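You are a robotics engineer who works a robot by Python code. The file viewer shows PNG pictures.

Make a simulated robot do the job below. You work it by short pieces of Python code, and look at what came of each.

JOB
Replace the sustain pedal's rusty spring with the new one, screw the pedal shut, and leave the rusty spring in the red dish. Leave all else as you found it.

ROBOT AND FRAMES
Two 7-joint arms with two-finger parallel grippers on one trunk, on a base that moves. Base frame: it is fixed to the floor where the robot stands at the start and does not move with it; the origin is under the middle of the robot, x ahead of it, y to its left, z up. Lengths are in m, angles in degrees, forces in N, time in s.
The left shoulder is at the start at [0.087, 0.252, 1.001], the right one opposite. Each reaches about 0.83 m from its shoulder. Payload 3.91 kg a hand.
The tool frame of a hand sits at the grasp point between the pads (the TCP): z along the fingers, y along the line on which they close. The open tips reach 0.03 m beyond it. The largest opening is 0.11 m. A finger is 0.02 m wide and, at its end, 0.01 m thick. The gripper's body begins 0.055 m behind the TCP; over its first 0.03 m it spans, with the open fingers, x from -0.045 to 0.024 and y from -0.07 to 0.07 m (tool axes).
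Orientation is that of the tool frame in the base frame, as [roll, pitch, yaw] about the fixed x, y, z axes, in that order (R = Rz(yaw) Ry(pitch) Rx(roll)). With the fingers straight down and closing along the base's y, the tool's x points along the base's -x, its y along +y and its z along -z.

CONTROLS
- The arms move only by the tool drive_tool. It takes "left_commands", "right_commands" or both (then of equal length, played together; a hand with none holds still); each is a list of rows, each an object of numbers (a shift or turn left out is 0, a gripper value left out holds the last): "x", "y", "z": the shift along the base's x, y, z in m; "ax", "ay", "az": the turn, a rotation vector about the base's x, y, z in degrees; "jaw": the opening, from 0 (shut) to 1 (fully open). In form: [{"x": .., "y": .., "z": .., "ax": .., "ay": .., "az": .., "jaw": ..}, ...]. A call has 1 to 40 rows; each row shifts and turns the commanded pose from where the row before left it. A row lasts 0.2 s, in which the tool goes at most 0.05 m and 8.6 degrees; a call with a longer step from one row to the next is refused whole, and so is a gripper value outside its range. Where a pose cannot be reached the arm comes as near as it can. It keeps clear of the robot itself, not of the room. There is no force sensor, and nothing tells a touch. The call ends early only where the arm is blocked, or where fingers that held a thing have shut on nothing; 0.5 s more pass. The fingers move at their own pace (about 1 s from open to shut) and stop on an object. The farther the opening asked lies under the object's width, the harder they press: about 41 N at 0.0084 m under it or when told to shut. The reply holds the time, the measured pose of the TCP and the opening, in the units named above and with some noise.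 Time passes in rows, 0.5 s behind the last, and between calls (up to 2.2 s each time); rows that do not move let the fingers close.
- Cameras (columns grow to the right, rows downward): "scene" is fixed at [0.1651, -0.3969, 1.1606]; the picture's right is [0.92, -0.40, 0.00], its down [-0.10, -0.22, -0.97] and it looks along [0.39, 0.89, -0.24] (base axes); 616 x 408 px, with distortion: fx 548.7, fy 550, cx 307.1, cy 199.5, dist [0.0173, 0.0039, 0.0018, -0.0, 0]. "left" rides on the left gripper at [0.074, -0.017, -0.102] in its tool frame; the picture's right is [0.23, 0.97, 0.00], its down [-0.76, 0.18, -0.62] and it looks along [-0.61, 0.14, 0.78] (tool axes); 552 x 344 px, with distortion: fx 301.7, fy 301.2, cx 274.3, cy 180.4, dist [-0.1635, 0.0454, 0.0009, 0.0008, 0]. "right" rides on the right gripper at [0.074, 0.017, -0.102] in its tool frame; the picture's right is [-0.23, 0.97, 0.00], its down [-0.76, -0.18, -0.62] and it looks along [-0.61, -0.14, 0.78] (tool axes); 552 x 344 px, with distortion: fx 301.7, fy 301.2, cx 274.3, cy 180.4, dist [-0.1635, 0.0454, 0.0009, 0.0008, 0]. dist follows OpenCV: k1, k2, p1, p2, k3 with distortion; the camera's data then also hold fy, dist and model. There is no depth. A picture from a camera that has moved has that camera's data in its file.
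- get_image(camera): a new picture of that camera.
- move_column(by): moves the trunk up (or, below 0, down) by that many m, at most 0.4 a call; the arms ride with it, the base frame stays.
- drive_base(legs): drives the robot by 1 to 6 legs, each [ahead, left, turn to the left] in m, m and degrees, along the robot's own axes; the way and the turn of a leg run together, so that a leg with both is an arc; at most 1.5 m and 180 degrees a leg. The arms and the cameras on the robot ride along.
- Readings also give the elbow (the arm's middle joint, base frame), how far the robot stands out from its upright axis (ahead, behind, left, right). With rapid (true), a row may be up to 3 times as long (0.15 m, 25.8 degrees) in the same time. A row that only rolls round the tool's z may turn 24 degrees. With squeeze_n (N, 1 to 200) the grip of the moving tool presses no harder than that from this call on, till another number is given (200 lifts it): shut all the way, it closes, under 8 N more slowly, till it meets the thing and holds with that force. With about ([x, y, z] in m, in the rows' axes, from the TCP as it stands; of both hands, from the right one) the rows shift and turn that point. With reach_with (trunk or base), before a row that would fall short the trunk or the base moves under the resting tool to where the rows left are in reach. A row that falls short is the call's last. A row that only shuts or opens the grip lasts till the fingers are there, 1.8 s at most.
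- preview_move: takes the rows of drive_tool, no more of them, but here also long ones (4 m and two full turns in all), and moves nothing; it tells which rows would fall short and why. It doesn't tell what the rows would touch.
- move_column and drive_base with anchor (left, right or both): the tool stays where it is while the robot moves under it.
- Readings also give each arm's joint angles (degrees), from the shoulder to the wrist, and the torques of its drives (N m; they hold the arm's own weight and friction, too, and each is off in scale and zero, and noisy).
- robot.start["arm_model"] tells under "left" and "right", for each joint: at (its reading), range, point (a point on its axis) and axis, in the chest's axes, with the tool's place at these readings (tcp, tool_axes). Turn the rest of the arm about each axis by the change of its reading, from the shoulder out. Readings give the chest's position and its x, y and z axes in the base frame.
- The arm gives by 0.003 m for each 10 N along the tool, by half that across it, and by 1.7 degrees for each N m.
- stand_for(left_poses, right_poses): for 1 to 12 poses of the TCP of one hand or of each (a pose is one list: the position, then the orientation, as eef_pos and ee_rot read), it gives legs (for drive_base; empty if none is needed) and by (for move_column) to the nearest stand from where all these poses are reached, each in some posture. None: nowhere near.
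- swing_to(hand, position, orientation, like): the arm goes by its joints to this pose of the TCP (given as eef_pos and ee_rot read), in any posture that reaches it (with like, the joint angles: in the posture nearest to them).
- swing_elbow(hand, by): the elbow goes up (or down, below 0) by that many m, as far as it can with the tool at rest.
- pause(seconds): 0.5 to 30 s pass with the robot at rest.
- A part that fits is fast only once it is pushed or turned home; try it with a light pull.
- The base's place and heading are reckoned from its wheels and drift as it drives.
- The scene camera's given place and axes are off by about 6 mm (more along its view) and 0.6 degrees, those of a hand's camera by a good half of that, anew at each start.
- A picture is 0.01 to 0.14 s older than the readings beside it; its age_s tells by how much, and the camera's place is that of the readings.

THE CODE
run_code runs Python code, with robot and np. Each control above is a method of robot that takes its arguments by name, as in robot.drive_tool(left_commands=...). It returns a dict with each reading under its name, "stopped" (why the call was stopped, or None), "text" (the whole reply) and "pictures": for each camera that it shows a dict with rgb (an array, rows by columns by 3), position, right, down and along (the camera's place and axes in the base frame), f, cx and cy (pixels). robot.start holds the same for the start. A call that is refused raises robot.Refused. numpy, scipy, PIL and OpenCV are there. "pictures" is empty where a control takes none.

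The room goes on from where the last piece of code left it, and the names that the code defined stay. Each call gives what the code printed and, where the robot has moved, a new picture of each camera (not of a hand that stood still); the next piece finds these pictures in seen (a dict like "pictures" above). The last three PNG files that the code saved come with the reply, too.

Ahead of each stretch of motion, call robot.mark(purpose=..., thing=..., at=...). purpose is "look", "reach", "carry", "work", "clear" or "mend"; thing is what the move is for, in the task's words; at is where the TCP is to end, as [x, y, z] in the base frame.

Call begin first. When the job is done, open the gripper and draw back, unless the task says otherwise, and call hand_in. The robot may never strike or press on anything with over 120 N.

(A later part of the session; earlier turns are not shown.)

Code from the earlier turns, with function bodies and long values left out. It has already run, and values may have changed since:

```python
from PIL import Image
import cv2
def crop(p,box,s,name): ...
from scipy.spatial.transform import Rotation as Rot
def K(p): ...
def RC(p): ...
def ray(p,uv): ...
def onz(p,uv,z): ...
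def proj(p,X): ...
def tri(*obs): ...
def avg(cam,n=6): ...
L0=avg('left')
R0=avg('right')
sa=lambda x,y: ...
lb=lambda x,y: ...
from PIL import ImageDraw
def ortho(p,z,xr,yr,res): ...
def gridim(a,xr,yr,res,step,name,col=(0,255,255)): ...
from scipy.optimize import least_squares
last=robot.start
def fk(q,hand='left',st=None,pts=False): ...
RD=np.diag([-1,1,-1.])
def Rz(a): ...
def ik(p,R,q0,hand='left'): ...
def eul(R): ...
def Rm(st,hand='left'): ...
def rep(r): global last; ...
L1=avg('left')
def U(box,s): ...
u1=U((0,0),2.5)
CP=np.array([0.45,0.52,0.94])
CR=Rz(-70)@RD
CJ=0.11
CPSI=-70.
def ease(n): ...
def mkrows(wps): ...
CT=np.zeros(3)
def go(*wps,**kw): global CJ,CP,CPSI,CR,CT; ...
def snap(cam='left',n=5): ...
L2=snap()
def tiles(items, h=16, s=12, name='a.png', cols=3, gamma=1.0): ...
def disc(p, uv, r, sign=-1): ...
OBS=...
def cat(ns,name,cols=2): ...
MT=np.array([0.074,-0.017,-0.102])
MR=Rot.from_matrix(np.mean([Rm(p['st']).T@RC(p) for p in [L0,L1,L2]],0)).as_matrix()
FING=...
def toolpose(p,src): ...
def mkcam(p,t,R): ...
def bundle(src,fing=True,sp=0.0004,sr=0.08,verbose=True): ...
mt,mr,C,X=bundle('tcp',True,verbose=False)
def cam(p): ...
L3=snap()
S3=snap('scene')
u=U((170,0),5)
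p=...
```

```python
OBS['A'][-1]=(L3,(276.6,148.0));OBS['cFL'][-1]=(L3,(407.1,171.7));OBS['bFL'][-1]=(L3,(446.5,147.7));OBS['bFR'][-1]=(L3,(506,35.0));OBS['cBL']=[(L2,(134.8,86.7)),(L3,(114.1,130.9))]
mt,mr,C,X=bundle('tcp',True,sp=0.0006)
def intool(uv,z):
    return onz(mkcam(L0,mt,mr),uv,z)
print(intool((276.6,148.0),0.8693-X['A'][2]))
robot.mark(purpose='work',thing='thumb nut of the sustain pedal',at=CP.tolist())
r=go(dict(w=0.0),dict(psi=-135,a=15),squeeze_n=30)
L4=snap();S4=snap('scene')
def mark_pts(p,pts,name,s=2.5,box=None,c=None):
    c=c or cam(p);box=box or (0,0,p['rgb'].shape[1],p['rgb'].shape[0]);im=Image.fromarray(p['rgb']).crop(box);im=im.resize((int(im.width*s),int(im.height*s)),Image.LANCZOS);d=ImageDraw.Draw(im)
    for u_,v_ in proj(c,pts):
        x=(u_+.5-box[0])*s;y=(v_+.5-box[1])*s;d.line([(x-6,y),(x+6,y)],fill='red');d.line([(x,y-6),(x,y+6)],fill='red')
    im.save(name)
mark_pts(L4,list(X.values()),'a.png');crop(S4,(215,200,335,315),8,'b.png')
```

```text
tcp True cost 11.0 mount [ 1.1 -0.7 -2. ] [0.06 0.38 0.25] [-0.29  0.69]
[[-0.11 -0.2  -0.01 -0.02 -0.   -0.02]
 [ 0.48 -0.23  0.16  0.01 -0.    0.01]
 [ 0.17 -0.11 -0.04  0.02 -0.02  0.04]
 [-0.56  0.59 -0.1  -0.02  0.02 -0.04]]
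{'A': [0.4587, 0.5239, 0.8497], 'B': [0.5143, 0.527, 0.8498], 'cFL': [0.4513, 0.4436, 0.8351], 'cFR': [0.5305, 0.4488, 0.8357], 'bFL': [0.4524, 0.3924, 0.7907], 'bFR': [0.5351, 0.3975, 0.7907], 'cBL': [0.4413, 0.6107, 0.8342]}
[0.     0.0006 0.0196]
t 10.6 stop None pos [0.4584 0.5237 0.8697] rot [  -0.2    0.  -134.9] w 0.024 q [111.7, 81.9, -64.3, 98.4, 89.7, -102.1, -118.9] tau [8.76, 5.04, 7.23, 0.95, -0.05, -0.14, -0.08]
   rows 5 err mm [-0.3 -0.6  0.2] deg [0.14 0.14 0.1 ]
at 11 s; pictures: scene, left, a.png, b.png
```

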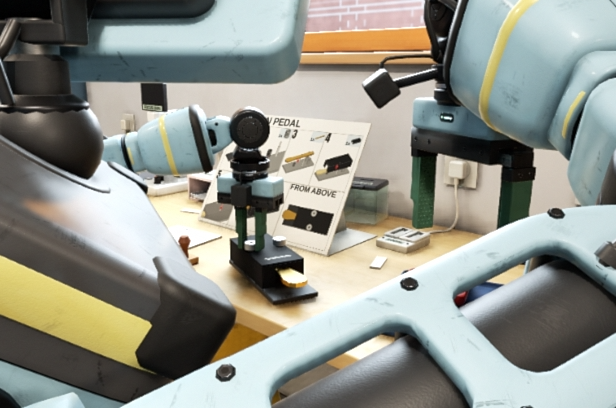

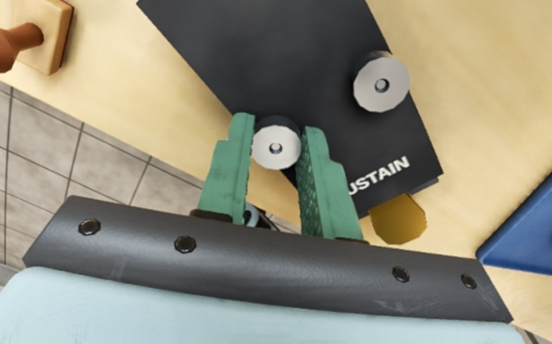

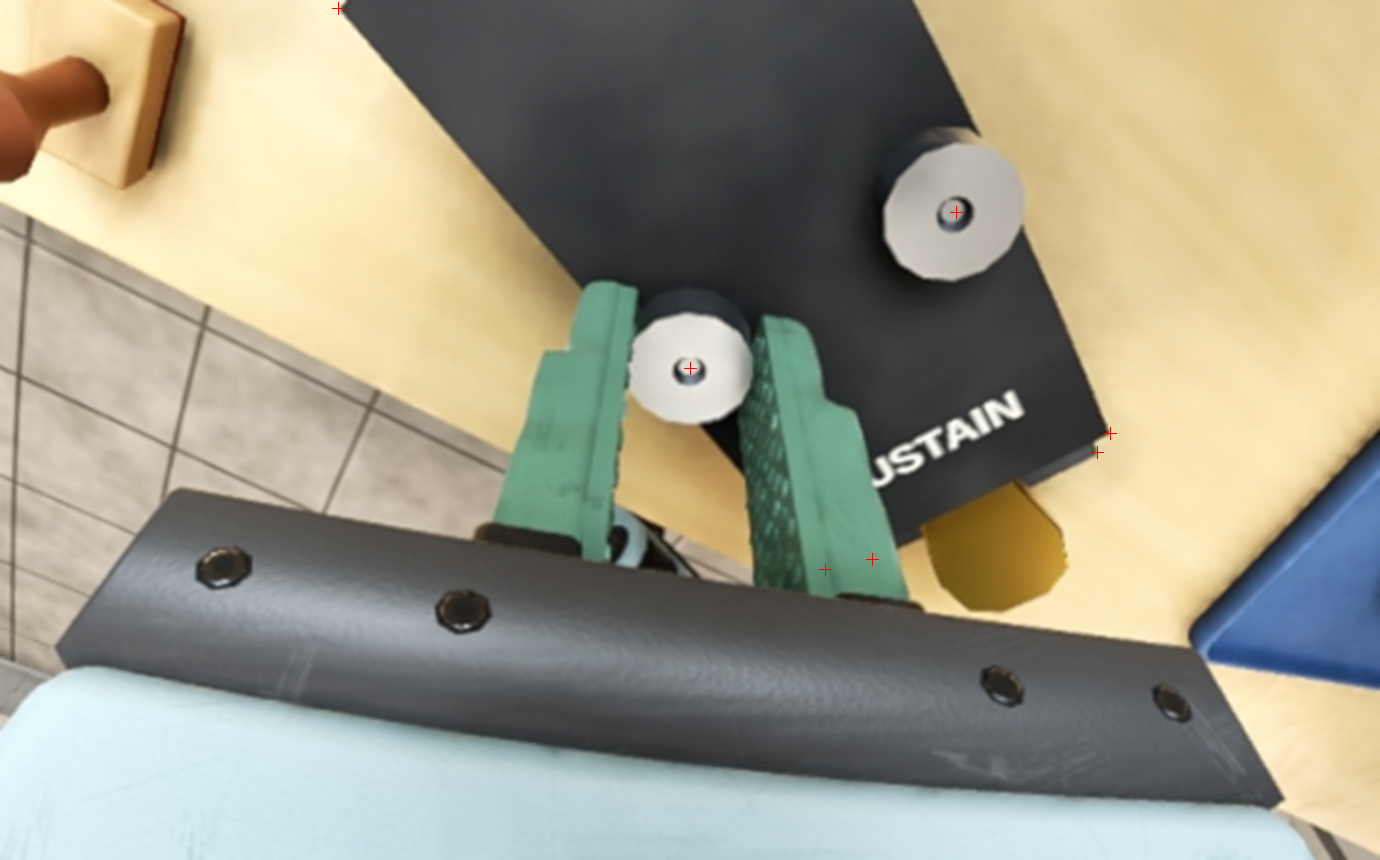

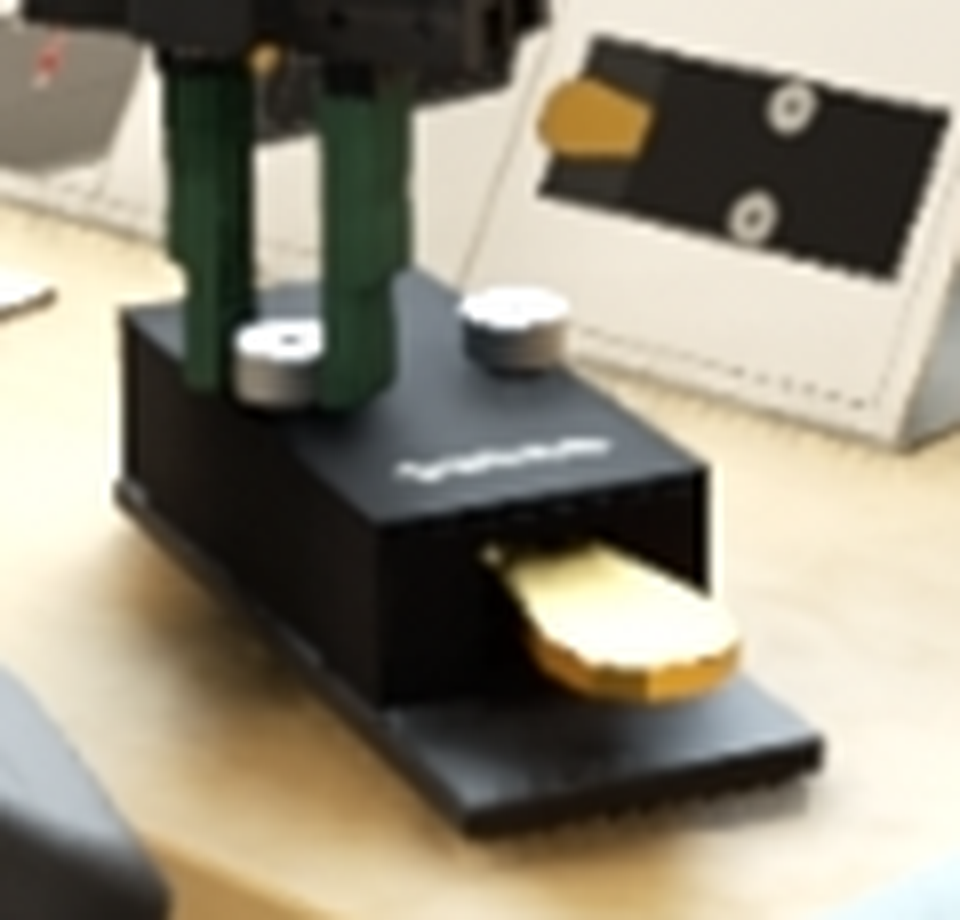

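```python
r=go(dict(psi=-20,a=22))
L5=snap();S5=snap('scene')
mark_pts(L5,list(X.values()),'a.png');crop(S5,(215,200,335,315),8,'b.png')
tiles([(p,(276,148)) for p in [L3,L4,L5]],h=36,s=6,name='c.png')
```

```text
t 12.3 stop None pos [0.4585 0.5238 0.87  ] rot [ -0.1  -0.1 -20.1] w 0.024 q [112.8, 82.1, -65.5, 98.3, 90.1, -101.8, -4.2] tau [8.16, 5.46, 6.92, 0.95, -0.01, -0.6, -0.05]
   rows 7 err mm [-0.2 -0.5  0.5] deg [-0.13 -0.06 -0.1 ]
at 12 s; pictures: scene, left, a.png, b.png, c.png
```

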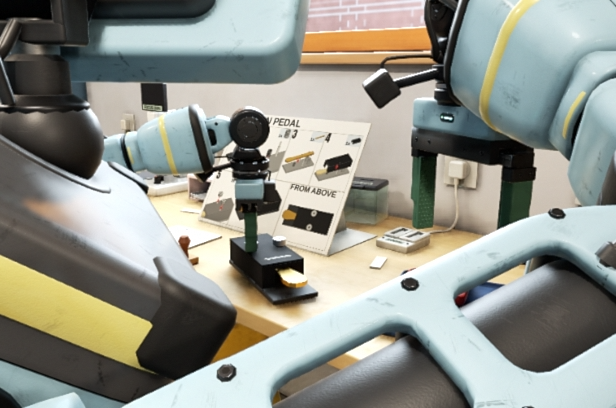

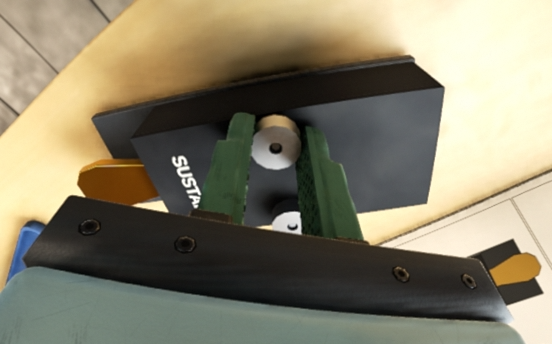

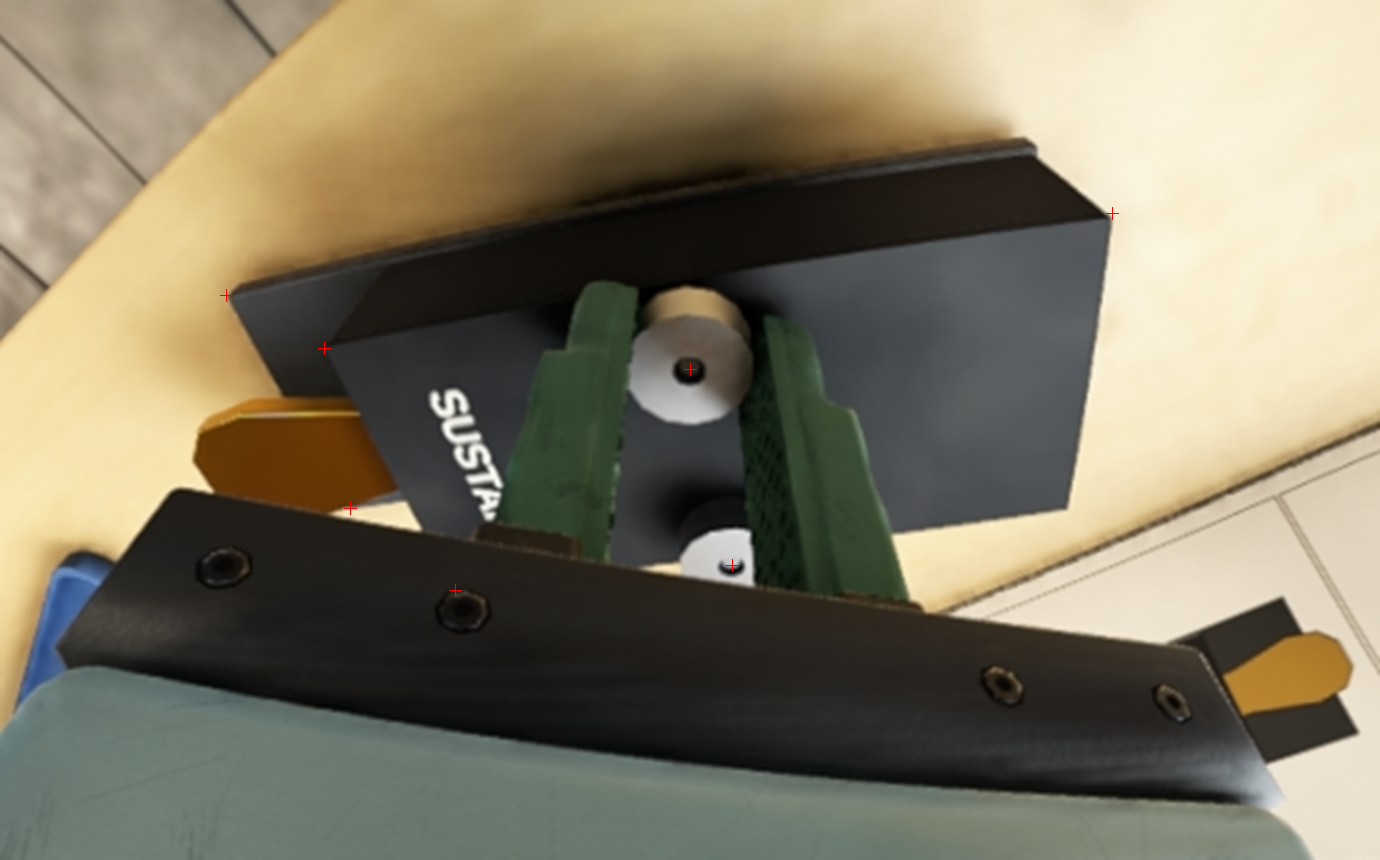

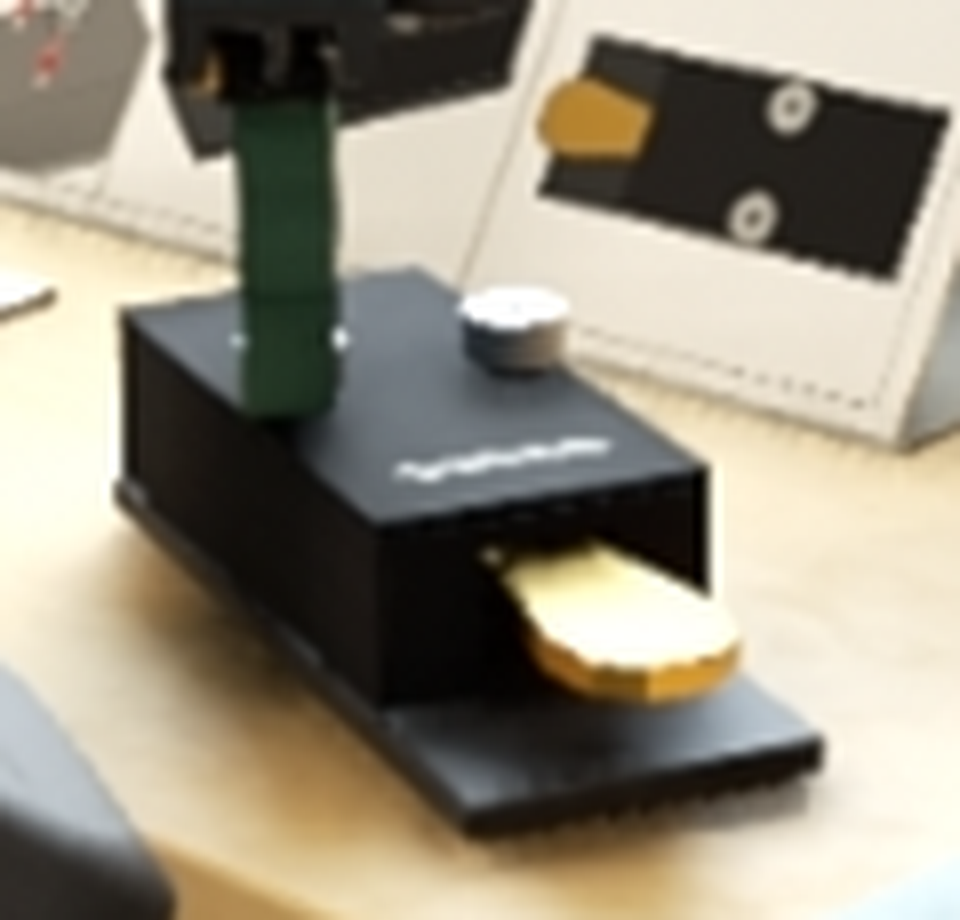

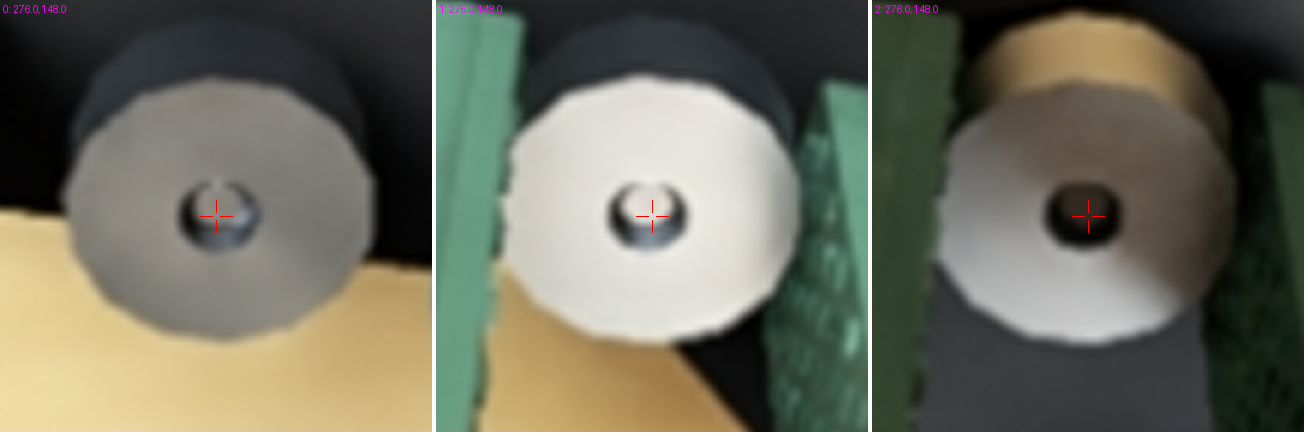

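```python
try:
    r=go(dict(psi=148,a=22,d=(0,0,0.0015)))
except robot.Refused as e:
    print(e); r=go(dict(d=(0,0,0.0015),psi=-14),dict(psi=148,a=22))
L6=snap();S6=snap('scene')
mark_pts(L6,list(X.values()),'a.png');crop(S6,(215,200,335,315),8,'b.png')
tiles([(p,(276,148)) for p in [L4,L5,L6]],h=36,s=6,name='c.png')
```

```text
t 14.6 stop None pos [0.4593 0.5243 0.8702] rot [ -0.2  -0.1 148.1] w 0.024 q [114.1, 82.2, -66.9, 98.5, 90.0, -101.8, 164.1] tau [9.35, 4.86, 7.89, 0.39, -0.08, -0.61, -0.08]
   rows 10 err mm [ 0.6  0.  -0.8] deg [ 0.22 -0.02  0.1 ]
at 15 s; pictures: scene, left, a.png, b.png, c.png
```

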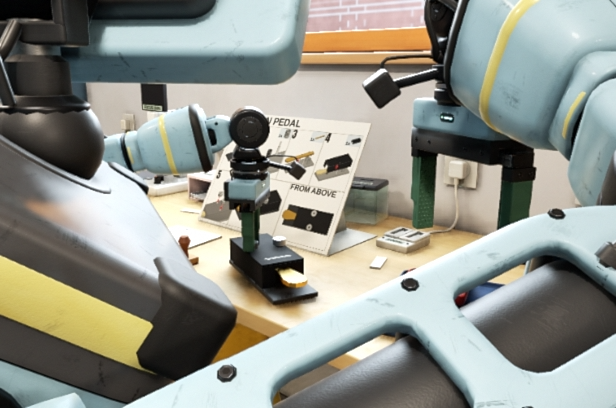

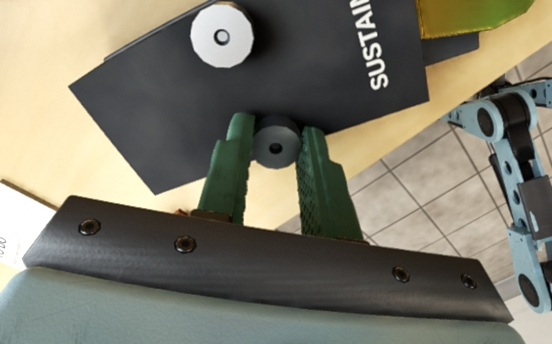

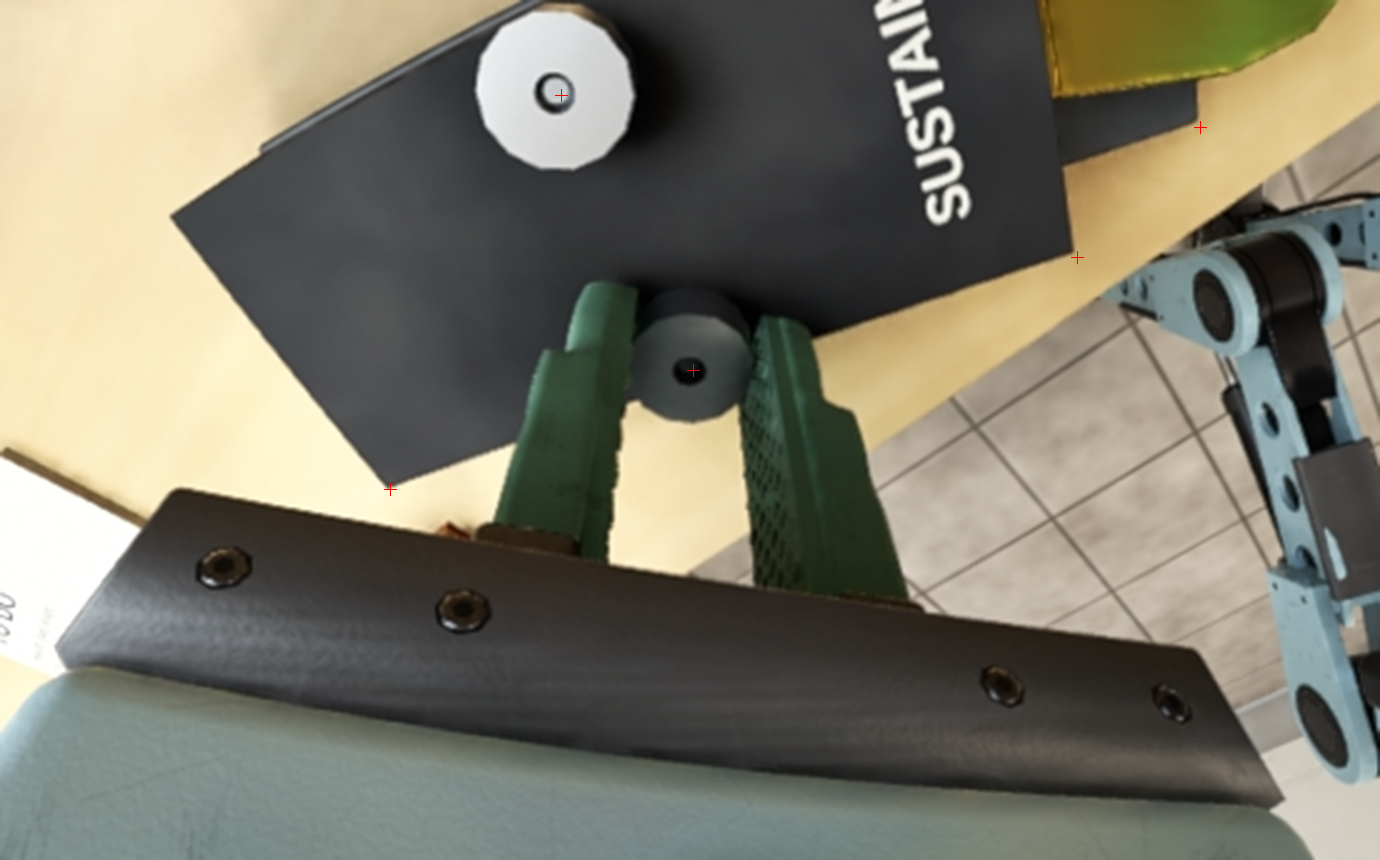

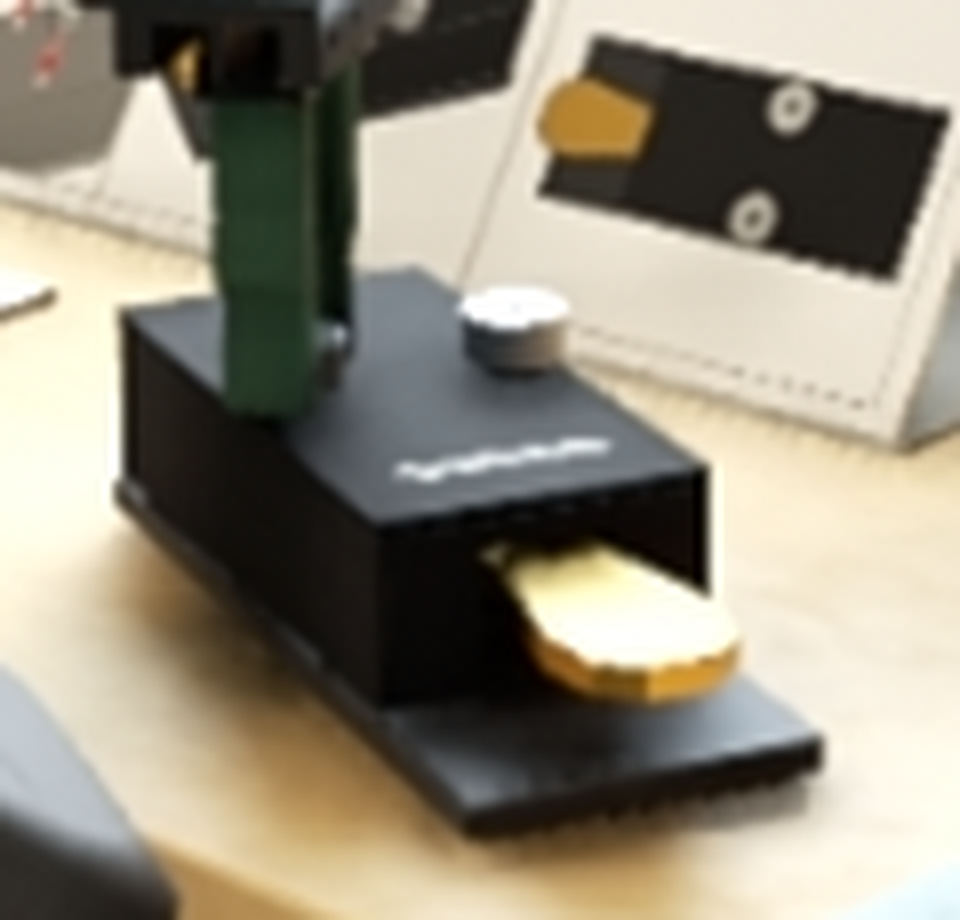

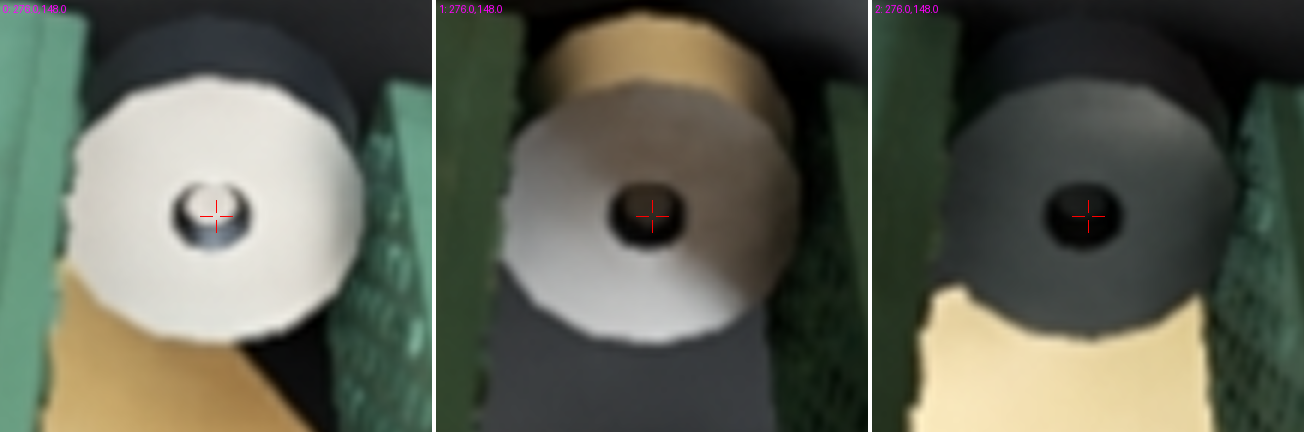

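```python
def flow(p,q,pts,win=21):
    a=cv2.cvtColor(p['rgb'],cv2.COLOR_RGB2GRAY);b=cv2.cvtColor(q['rgb'],cv2.COLOR_RGB2GRAY);pts=np.array(pts,np.float32).reshape(-1,1,2)
    o,s,e=cv2.calcOpticalFlowPyrLK(a,b,pts,None,winSize=(win,win),maxLevel=1);return (o-pts)[:,0].round(2)
SP=[(279,241),(277,258),(294,279),(316,294),(231,262),(274,303)]
r=go(dict(d=(0,0,0.002),n=2))
L7=snap();S7=snap('scene')
print(flow(L6,L7,[(221,37),(379,75),(69,86),(156,193),(275,148)]).tolist());print(flow(S3,S6,SP,11).tolist());print(flow(S3,S7,SP,11).tolist())
```

```text
t 15.0 stop None pos [0.4594 0.5243 0.8702] rot [ -0.1  -0.1 148.1] w 0.024 q [114.1, 82.1, -66.8, 98.5, 90.0, -101.9, 164.1] tau [12.13, 3.93, 9.31, 0.08, -0.14, -0.3, -0.15]
   rows 2 err mm [ 0.7  0.  -2.8] deg [0.14 0.03 0.1 ]
[[0.6100000143051147, -0.25999999046325684], [0.23999999463558197, 0.5099999904632568], [-0.12999999523162842, -0.949999988079071], [-0.41999998688697815, -0.5199999809265137], [0.0, 0.03999999910593033]]
[[-0.019999999552965164, -0.019999999552965164], [-0.12999999523162842, 0.009999999776482582], [0.05000000074505806, -0.009999999776482582], [-0.10000000149011612, -0.009999999776482582], [-0.009999999776482582, 0.009999999776482582], [0.019999999552965164, 0.019999999552965164]]
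[[-0.029999999329447746, -0.019999999552965164], [-0.14000000059604645, 0.009999999776482582], [0.03999999910593033, -0.009999999776482582], [-0.10000000149011612, -0.0], [-0.009999999776482582, 0.019999999552965164], [-0.0, 0.029999999329447746]]
at 15 s; pictures: scene
```

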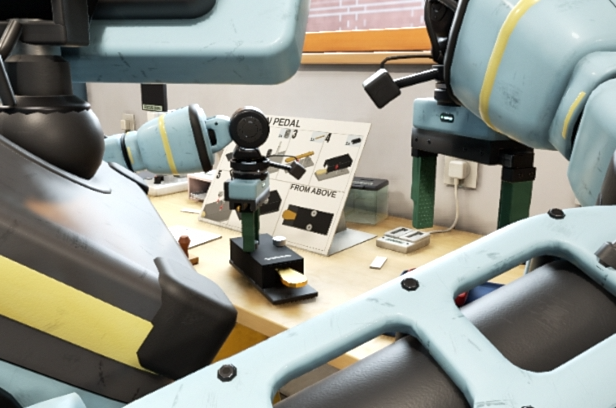

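```python
def flow(p,q,pts,win=21):
    a=cv2.cvtColor(p['rgb'],cv2.COLOR_RGB2GRAY);b=cv2.cvtColor(q['rgb'],cv2.COLOR_RGB2GRAY);pts=np.array(pts,np.float32).reshape(-1,1,2)
    o,s,e=cv2.calcOpticalFlowPyrLK(a,b,pts,None,winSize=(win,win),maxLevel=1);return (o-pts)[:,0].astype(float).round(2).tolist()
def ease(n):
    if n<3: return np.arange(1,n+1)/n
    v=np.ones(n);v[0]=v[-1]=0.7 if n<6 else 0.45
    return np.cumsum(v)/v.sum()
def nrows(L):
    n=1
    while np.diff(np.r_[0,ease(n)]).max()*L>1+1e-9: n+=1
    return n
def mkrows(wps):
    p,R,j,psi,tl=CP.copy(),CR.copy(),CJ,CPSI,CT.copy();rows=[];states=[]
    for w in wps:
        p1=np.array(w.get('p',p),float)+np.array(w.get('d',(0,0,0)));psi1=w.get('psi',psi);j1=w.get('w',j);tl1=np.array(w.get('tilt',tl),float)
        if 'z' in w: p1[2]=w['z']
        n=max(w.get('n',1),nrows(np.linalg.norm(p1-p)/w.get('v',0.04)),nrows((abs(psi1-psi)+np.linalg.norm(tl1-tl))/w.get('a',8.4)))
        pp,RR=p.copy(),R.copy()
        for s in ease(n):
            pn=p+(p1-p)*s;ps=psi+(psi1-psi)*s;tn=tl+(tl1-tl)*s;Rn=Rot.from_rotvec(tn,degrees=True).as_matrix()@Rz(ps)@RD
            rv=Rot.from_matrix(Rn@RR.T).as_rotvec(degrees=True);d=pn-pp
            row=dict(x=d[0],y=d[1],z=d[2],ax=rv[0],ay=rv[1],az=rv[2])
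            if 'w' in w: row['jaw']=float(np.clip(j1/0.11,0,1))
            rows.append({k:round(float(v),7) for k,v in row.items()});states.append((pn,Rn,j1,ps,tn));pp,RR=pn,Rn
        p,R,j,psi,tl=p1,RR,j1,psi1,tl1
    return rows,states
r=go(dict(z=0.8703),dict(w=0.033),dict(psi=-180,a=23.5))
L8=snap()
r=go(dict(w=0),dict(psi=148,a=23.5,z=0.8732))
L9=snap();S9=snap('scene')
print(flow(S3,S9,SP,11),flow(L7,L9,[(221,37),(379,75),(69,86),(156,193),(275,148)]))
tiles([(p,(276,148)) for p in [L3,L8,L9]],h=36,s=6,name='c.png')
```

```text
t 19.3 stop None pos [0.4589 0.5246 0.8703] rot [ -0.1  -0.1 179.8] w 0.0329 q [112.6, 82.1, -65.2, 98.4, 90.0, -102.0, -164.3] tau [8.86, 3.73, 7.07, 0.65, -0.12, -0.15, -0.07]
   rows 18 err mm [0.2 0.3 0. ] deg [ 0.1  0.1 -0.2]
t 23.5 stop None pos [0.4581 0.524  0.8713] rot [  0.2  -0.1 147.9] w 0.0227 q [113.3, 82.0, -65.8, 98.2, 90.1, -102.2, 163.8] tau [10.62, 4.67, 8.89, 1.01, -0.14, 0.0, -0.1]
   rows 17 err mm [-0.6 -0.3 -1.9] deg [-0.12  0.19 -0.1 ]
[[0.13, -0.08], [-0.28, 0.02], [0.12, -0.04], [-0.12, 0.01], [-0.01, -0.04], [-0.09, -0.02]] [[-0.13, -1.27], [-0.66, -2.11], [0.31, -0.14], [0.54, -0.65], [0.32, -0.83]]
at 23 s; pictures: scene, c.png
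```

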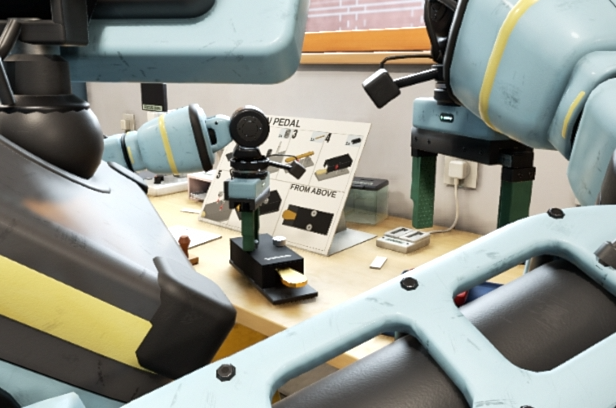

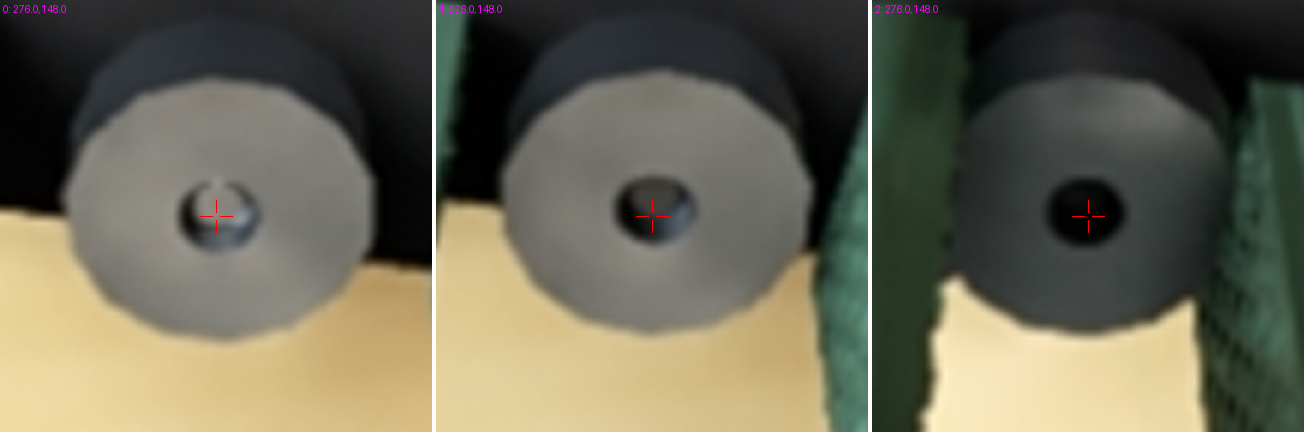

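```python
def stroke_off(lo=-180,hi=148):
    global La,Lb,Sb
    z=last['left_eef_pos'][2]-0.0002
    go(dict(z=z),dict(w=0.033),dict(psi=lo,a=23.5));La=snap()
    go(dict(w=0),dict(psi=hi,a=23.5,z=z+0.003));Lb=snap();Sb=snap('scene')
    print(flow(S3,Sb,SP,11))
    tiles([(p,(276,148)) for p in [L3,La,Lb]],h=36,s=6,name='c.png')
    return last['left_eef_pos'][2]-CP[2]
stroke_off()
```

```text
t 27.6 stop None pos [0.4582 0.5239 0.8713] rot [  0.   -0.1 180. ] w 0.0336 q [112.8, 82.0, -65.3, 98.2, 89.9, -102.2, -164.1] tau [8.98, 3.4, 7.21, 0.82, 0.0, -0.09, -0.14]
   rows 18 err mm [-0.5 -0.4  0.2] deg [-0.   0.1 -0. ]
t 32.0 stop None pos [0.4608 0.5233 0.8737] rot [  0.2   0.2 148.3] w 0.0225 q [112.9, 82.0, -65.2, 98.1, 90.2, -102.1, 164.1] tau [10.73, 5.68, 8.88, -0.2, -0.71, -0.32, -0.09]
   rows 17 err mm [ 2.1 -1.  -0.4] deg [-0.28 -0.06  0.3 ]
[[0.05, -0.06], [-0.23, 0.02], [0.01, -0.02], [-0.12, 0.0], [-0.01, 0.03], [-0.11, -0.01]]
at 32 s; pictures: scene, c.png
```

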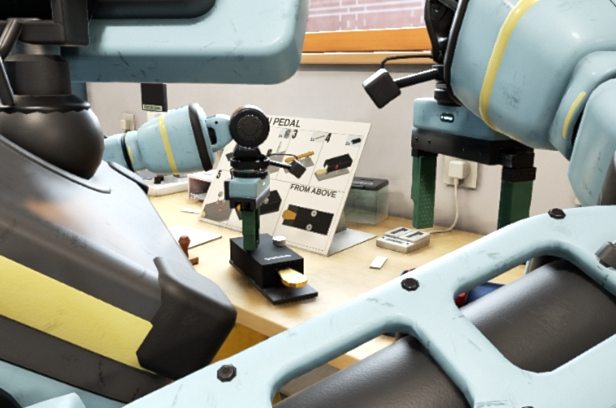

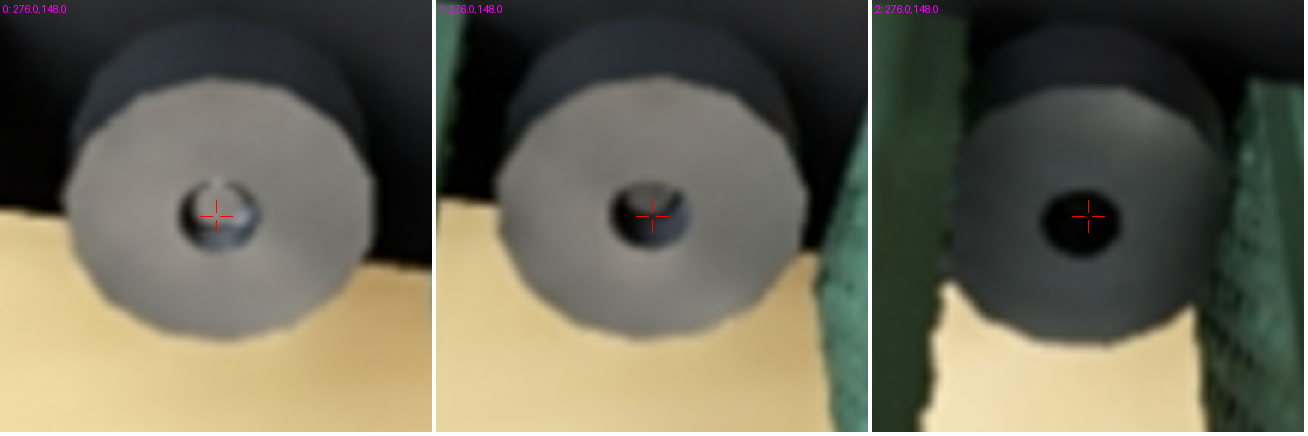

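```python
r=go(dict(d=(0,0,0.003),n=2))
Lc=snap();Sc=snap('scene');print(flow(S3,Sc,SP,11))
tiles([(p,(276,148)) for p in [La,Lb,Lc]],h=36,s=6,name='c.png');crop(Sc,(215,200,335,315),8,'b.png')
```

```text
t 32.6 stop None pos [0.4598 0.5241 0.8732] rot [  0.5  -0.1 148.3] w 0.0225 q [113.0, 81.7, -64.9, 97.8, 90.2, -102.8, 164.0] tau [13.3, 4.77, 10.78, 0.04, -0.13, -0.23, -0.18]
   rows 2 err mm [ 1.1 -0.2 -3.9] deg [-0.37  0.35  0.3 ]
[[-0.38, -0.42], [-3.64, 0.03], [-0.44, -0.52], [-1.11, 0.03], [-0.27, -0.64], [-1.23, -0.39]]
at 33 s; pictures: scene, c.png, b.png
```

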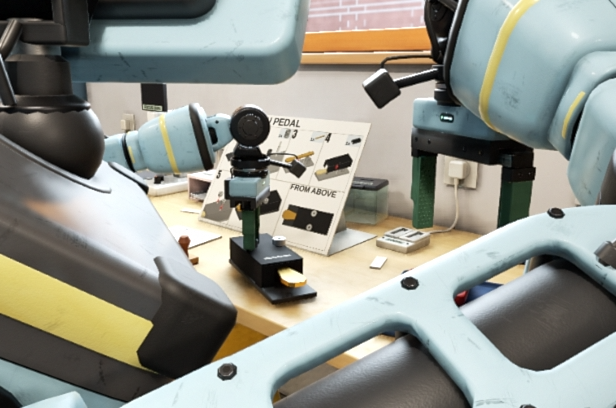

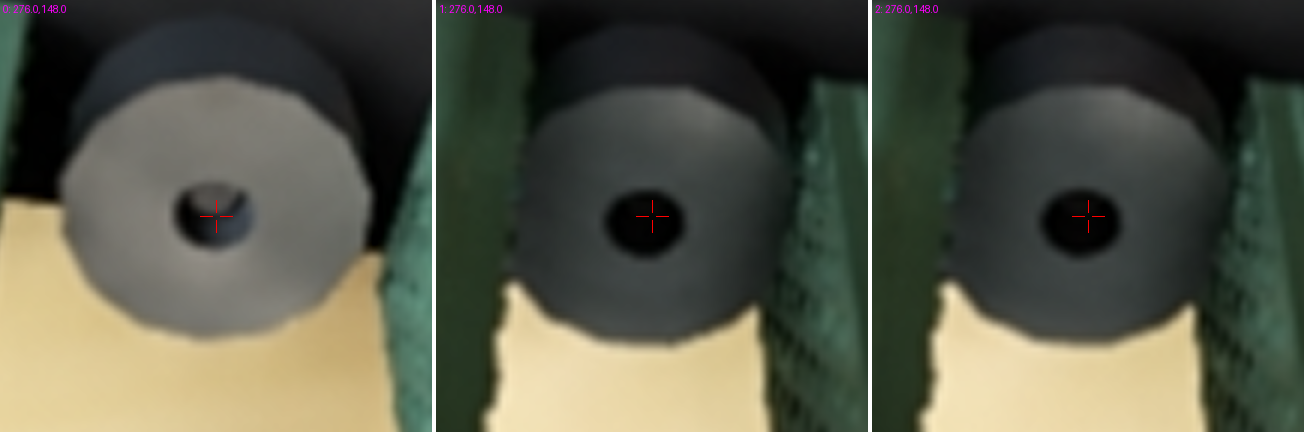

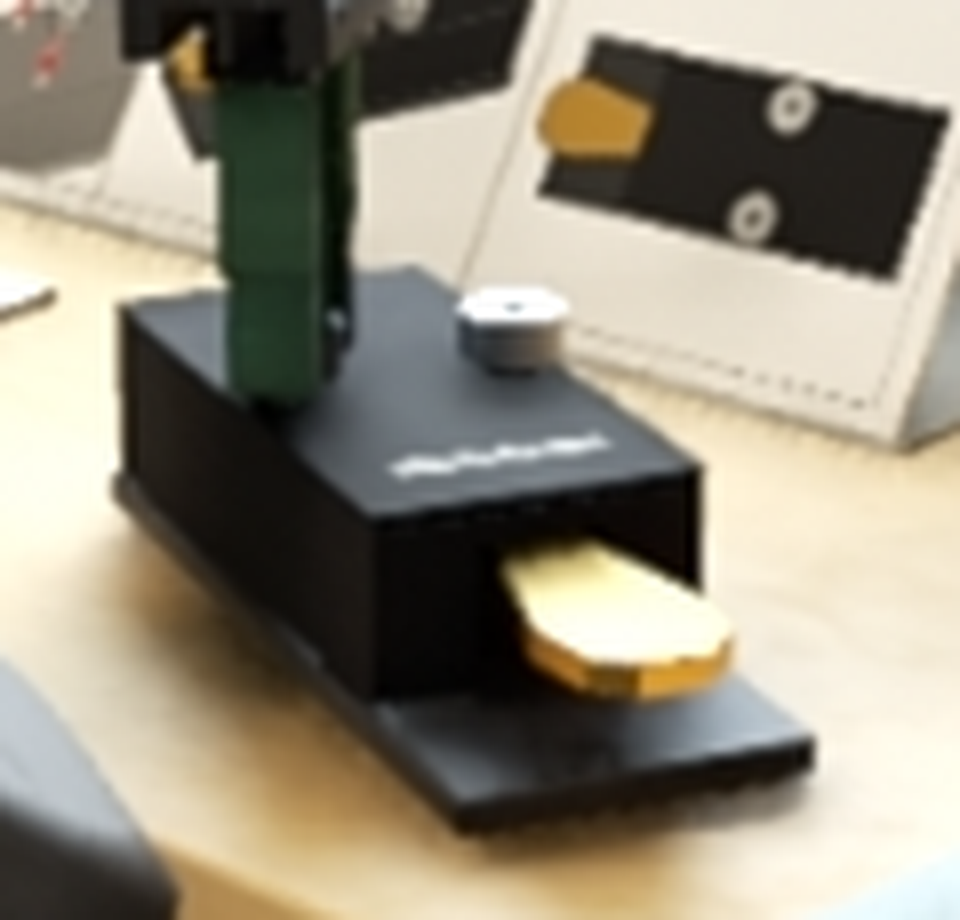

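```python
go(dict(z=0.8721,n=2),dict(w=0.033),dict(psi=-180,a=23.5));La=snap();Sa=snap('scene')
print(flow(S3,Sa,SP,11))
e=disc(La,(276,148),23.5);print(e,intool(e[0],0.0196), disc(L3,(276,148),23.5))
tiles([(p,(276,148)) for p in [L3,L8,La]],h=36,s=6,name='c.png');mark_pts(La,list(X.values()),'a.png')
```

```text
t 37.0 stop None pos [0.4586 0.5253 0.8717] rot [ -0.2   0.  180. ] w 0.0332 q [116.4, 82.2, -69.3, 98.3, 90.3, -101.7, -164.1] tau [8.64, 2.34, 7.58, 0.45, 0.03, -0.06, -0.04]
   rows 19 err mm [-0.1  1.  -0.4] deg [ 0.2  0.  -0. ]
[[-0.54, -0.08], [-1.38, 0.0], [-1.05, -0.12], [-1.19, 0.08], [-0.46, -0.26], [-1.17, -0.07]]
((274.3661193847656, 149.2792510986328), (43.127891540527344, 52.79254150390625), 94.63310241699219) [-0.0009 -0.0003  0.0196] ((276.6881103515625, 147.07518005371094), (43.420509338378906, 51.56940841674805), 90.42928314208984)
at 37 s; pictures: scene, left, c.png, a.png
```

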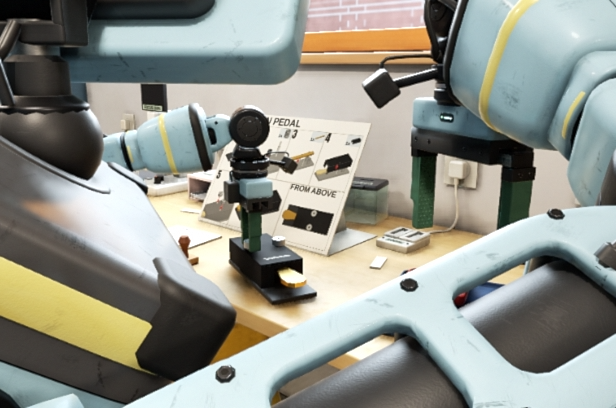

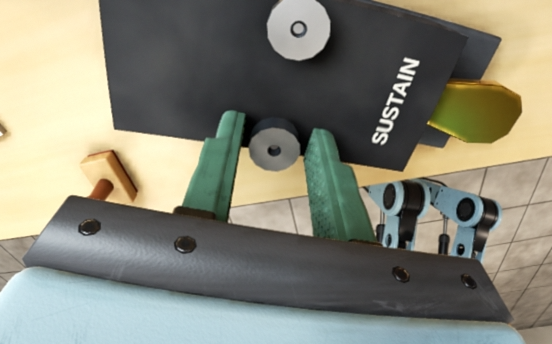

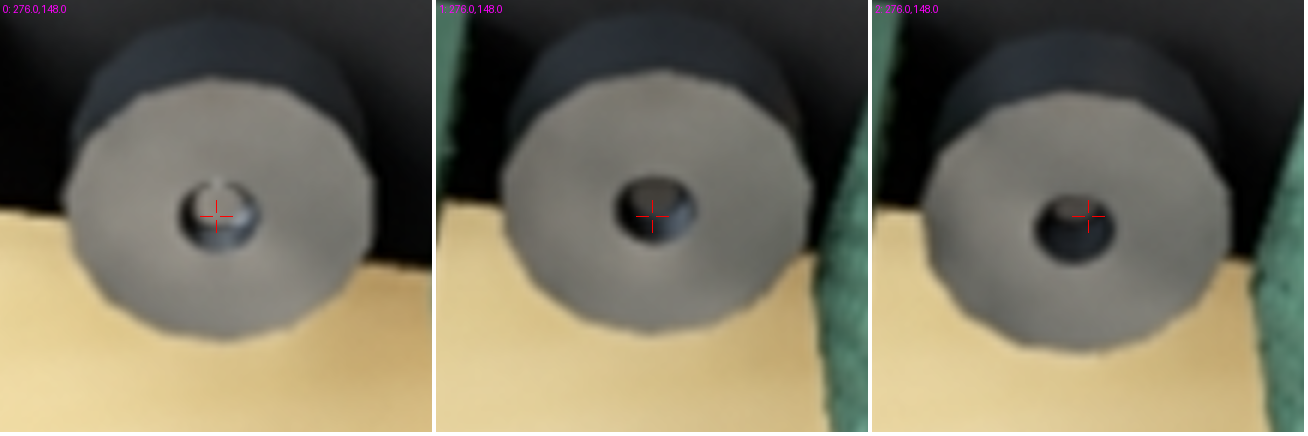

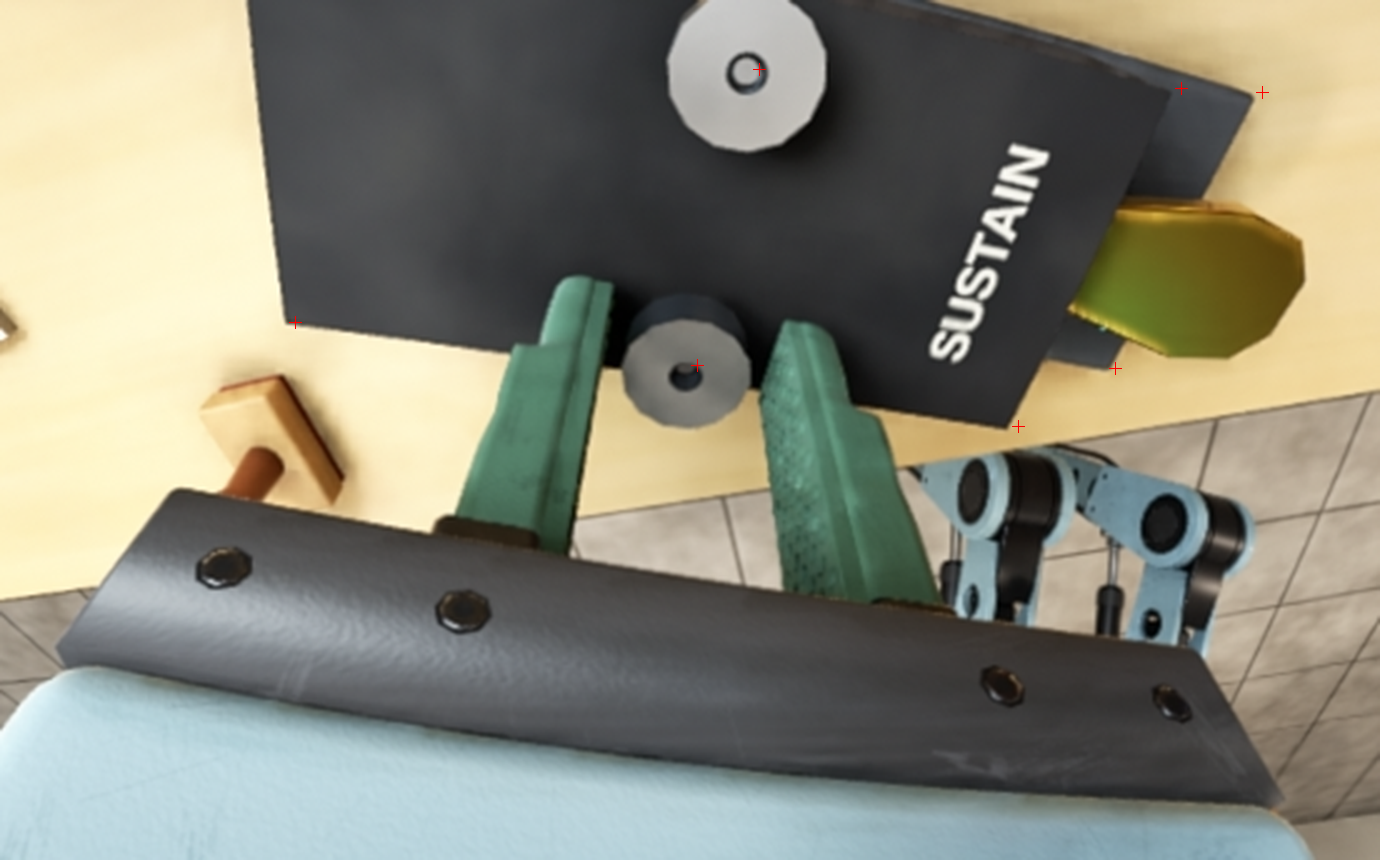

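```python
go(dict(p=(0.4580,0.5252,0.872)),dict(w=0),dict(psi=148,a=23.5,z=0.875),dict(n=1));Lb=snap();Sb=snap('scene')
print(flow(Sa,Sb,SP,11))
tiles([(p,(276,148)) for p in [L3,La,Lb]],h=36,s=6,name='c.png');crop(Sb,(215,200,335,315),8,'b.png')
```

```text
t 41.4 stop None pos [0.4579 0.5252 0.8757] rot [  0.1  -0.1 148. ] w 0.0238 q [115.0, 82.2, -67.1, 98.2, 90.4, -102.5, 163.8] tau [9.64, 2.63, 7.57, 0.45, 0.15, -0.13, -0.09]
   rows 19 err mm [-0.1  0.   0.7] deg [-0.03  0.14  0.  ]
[[-0.03, 0.01], [0.09, 0.02], [0.0, 0.01], [-0.0, 0.01], [-0.06, 0.0], [-0.02, 0.02]]
at 41 s; pictures: scene, left, c.png, b.png
```

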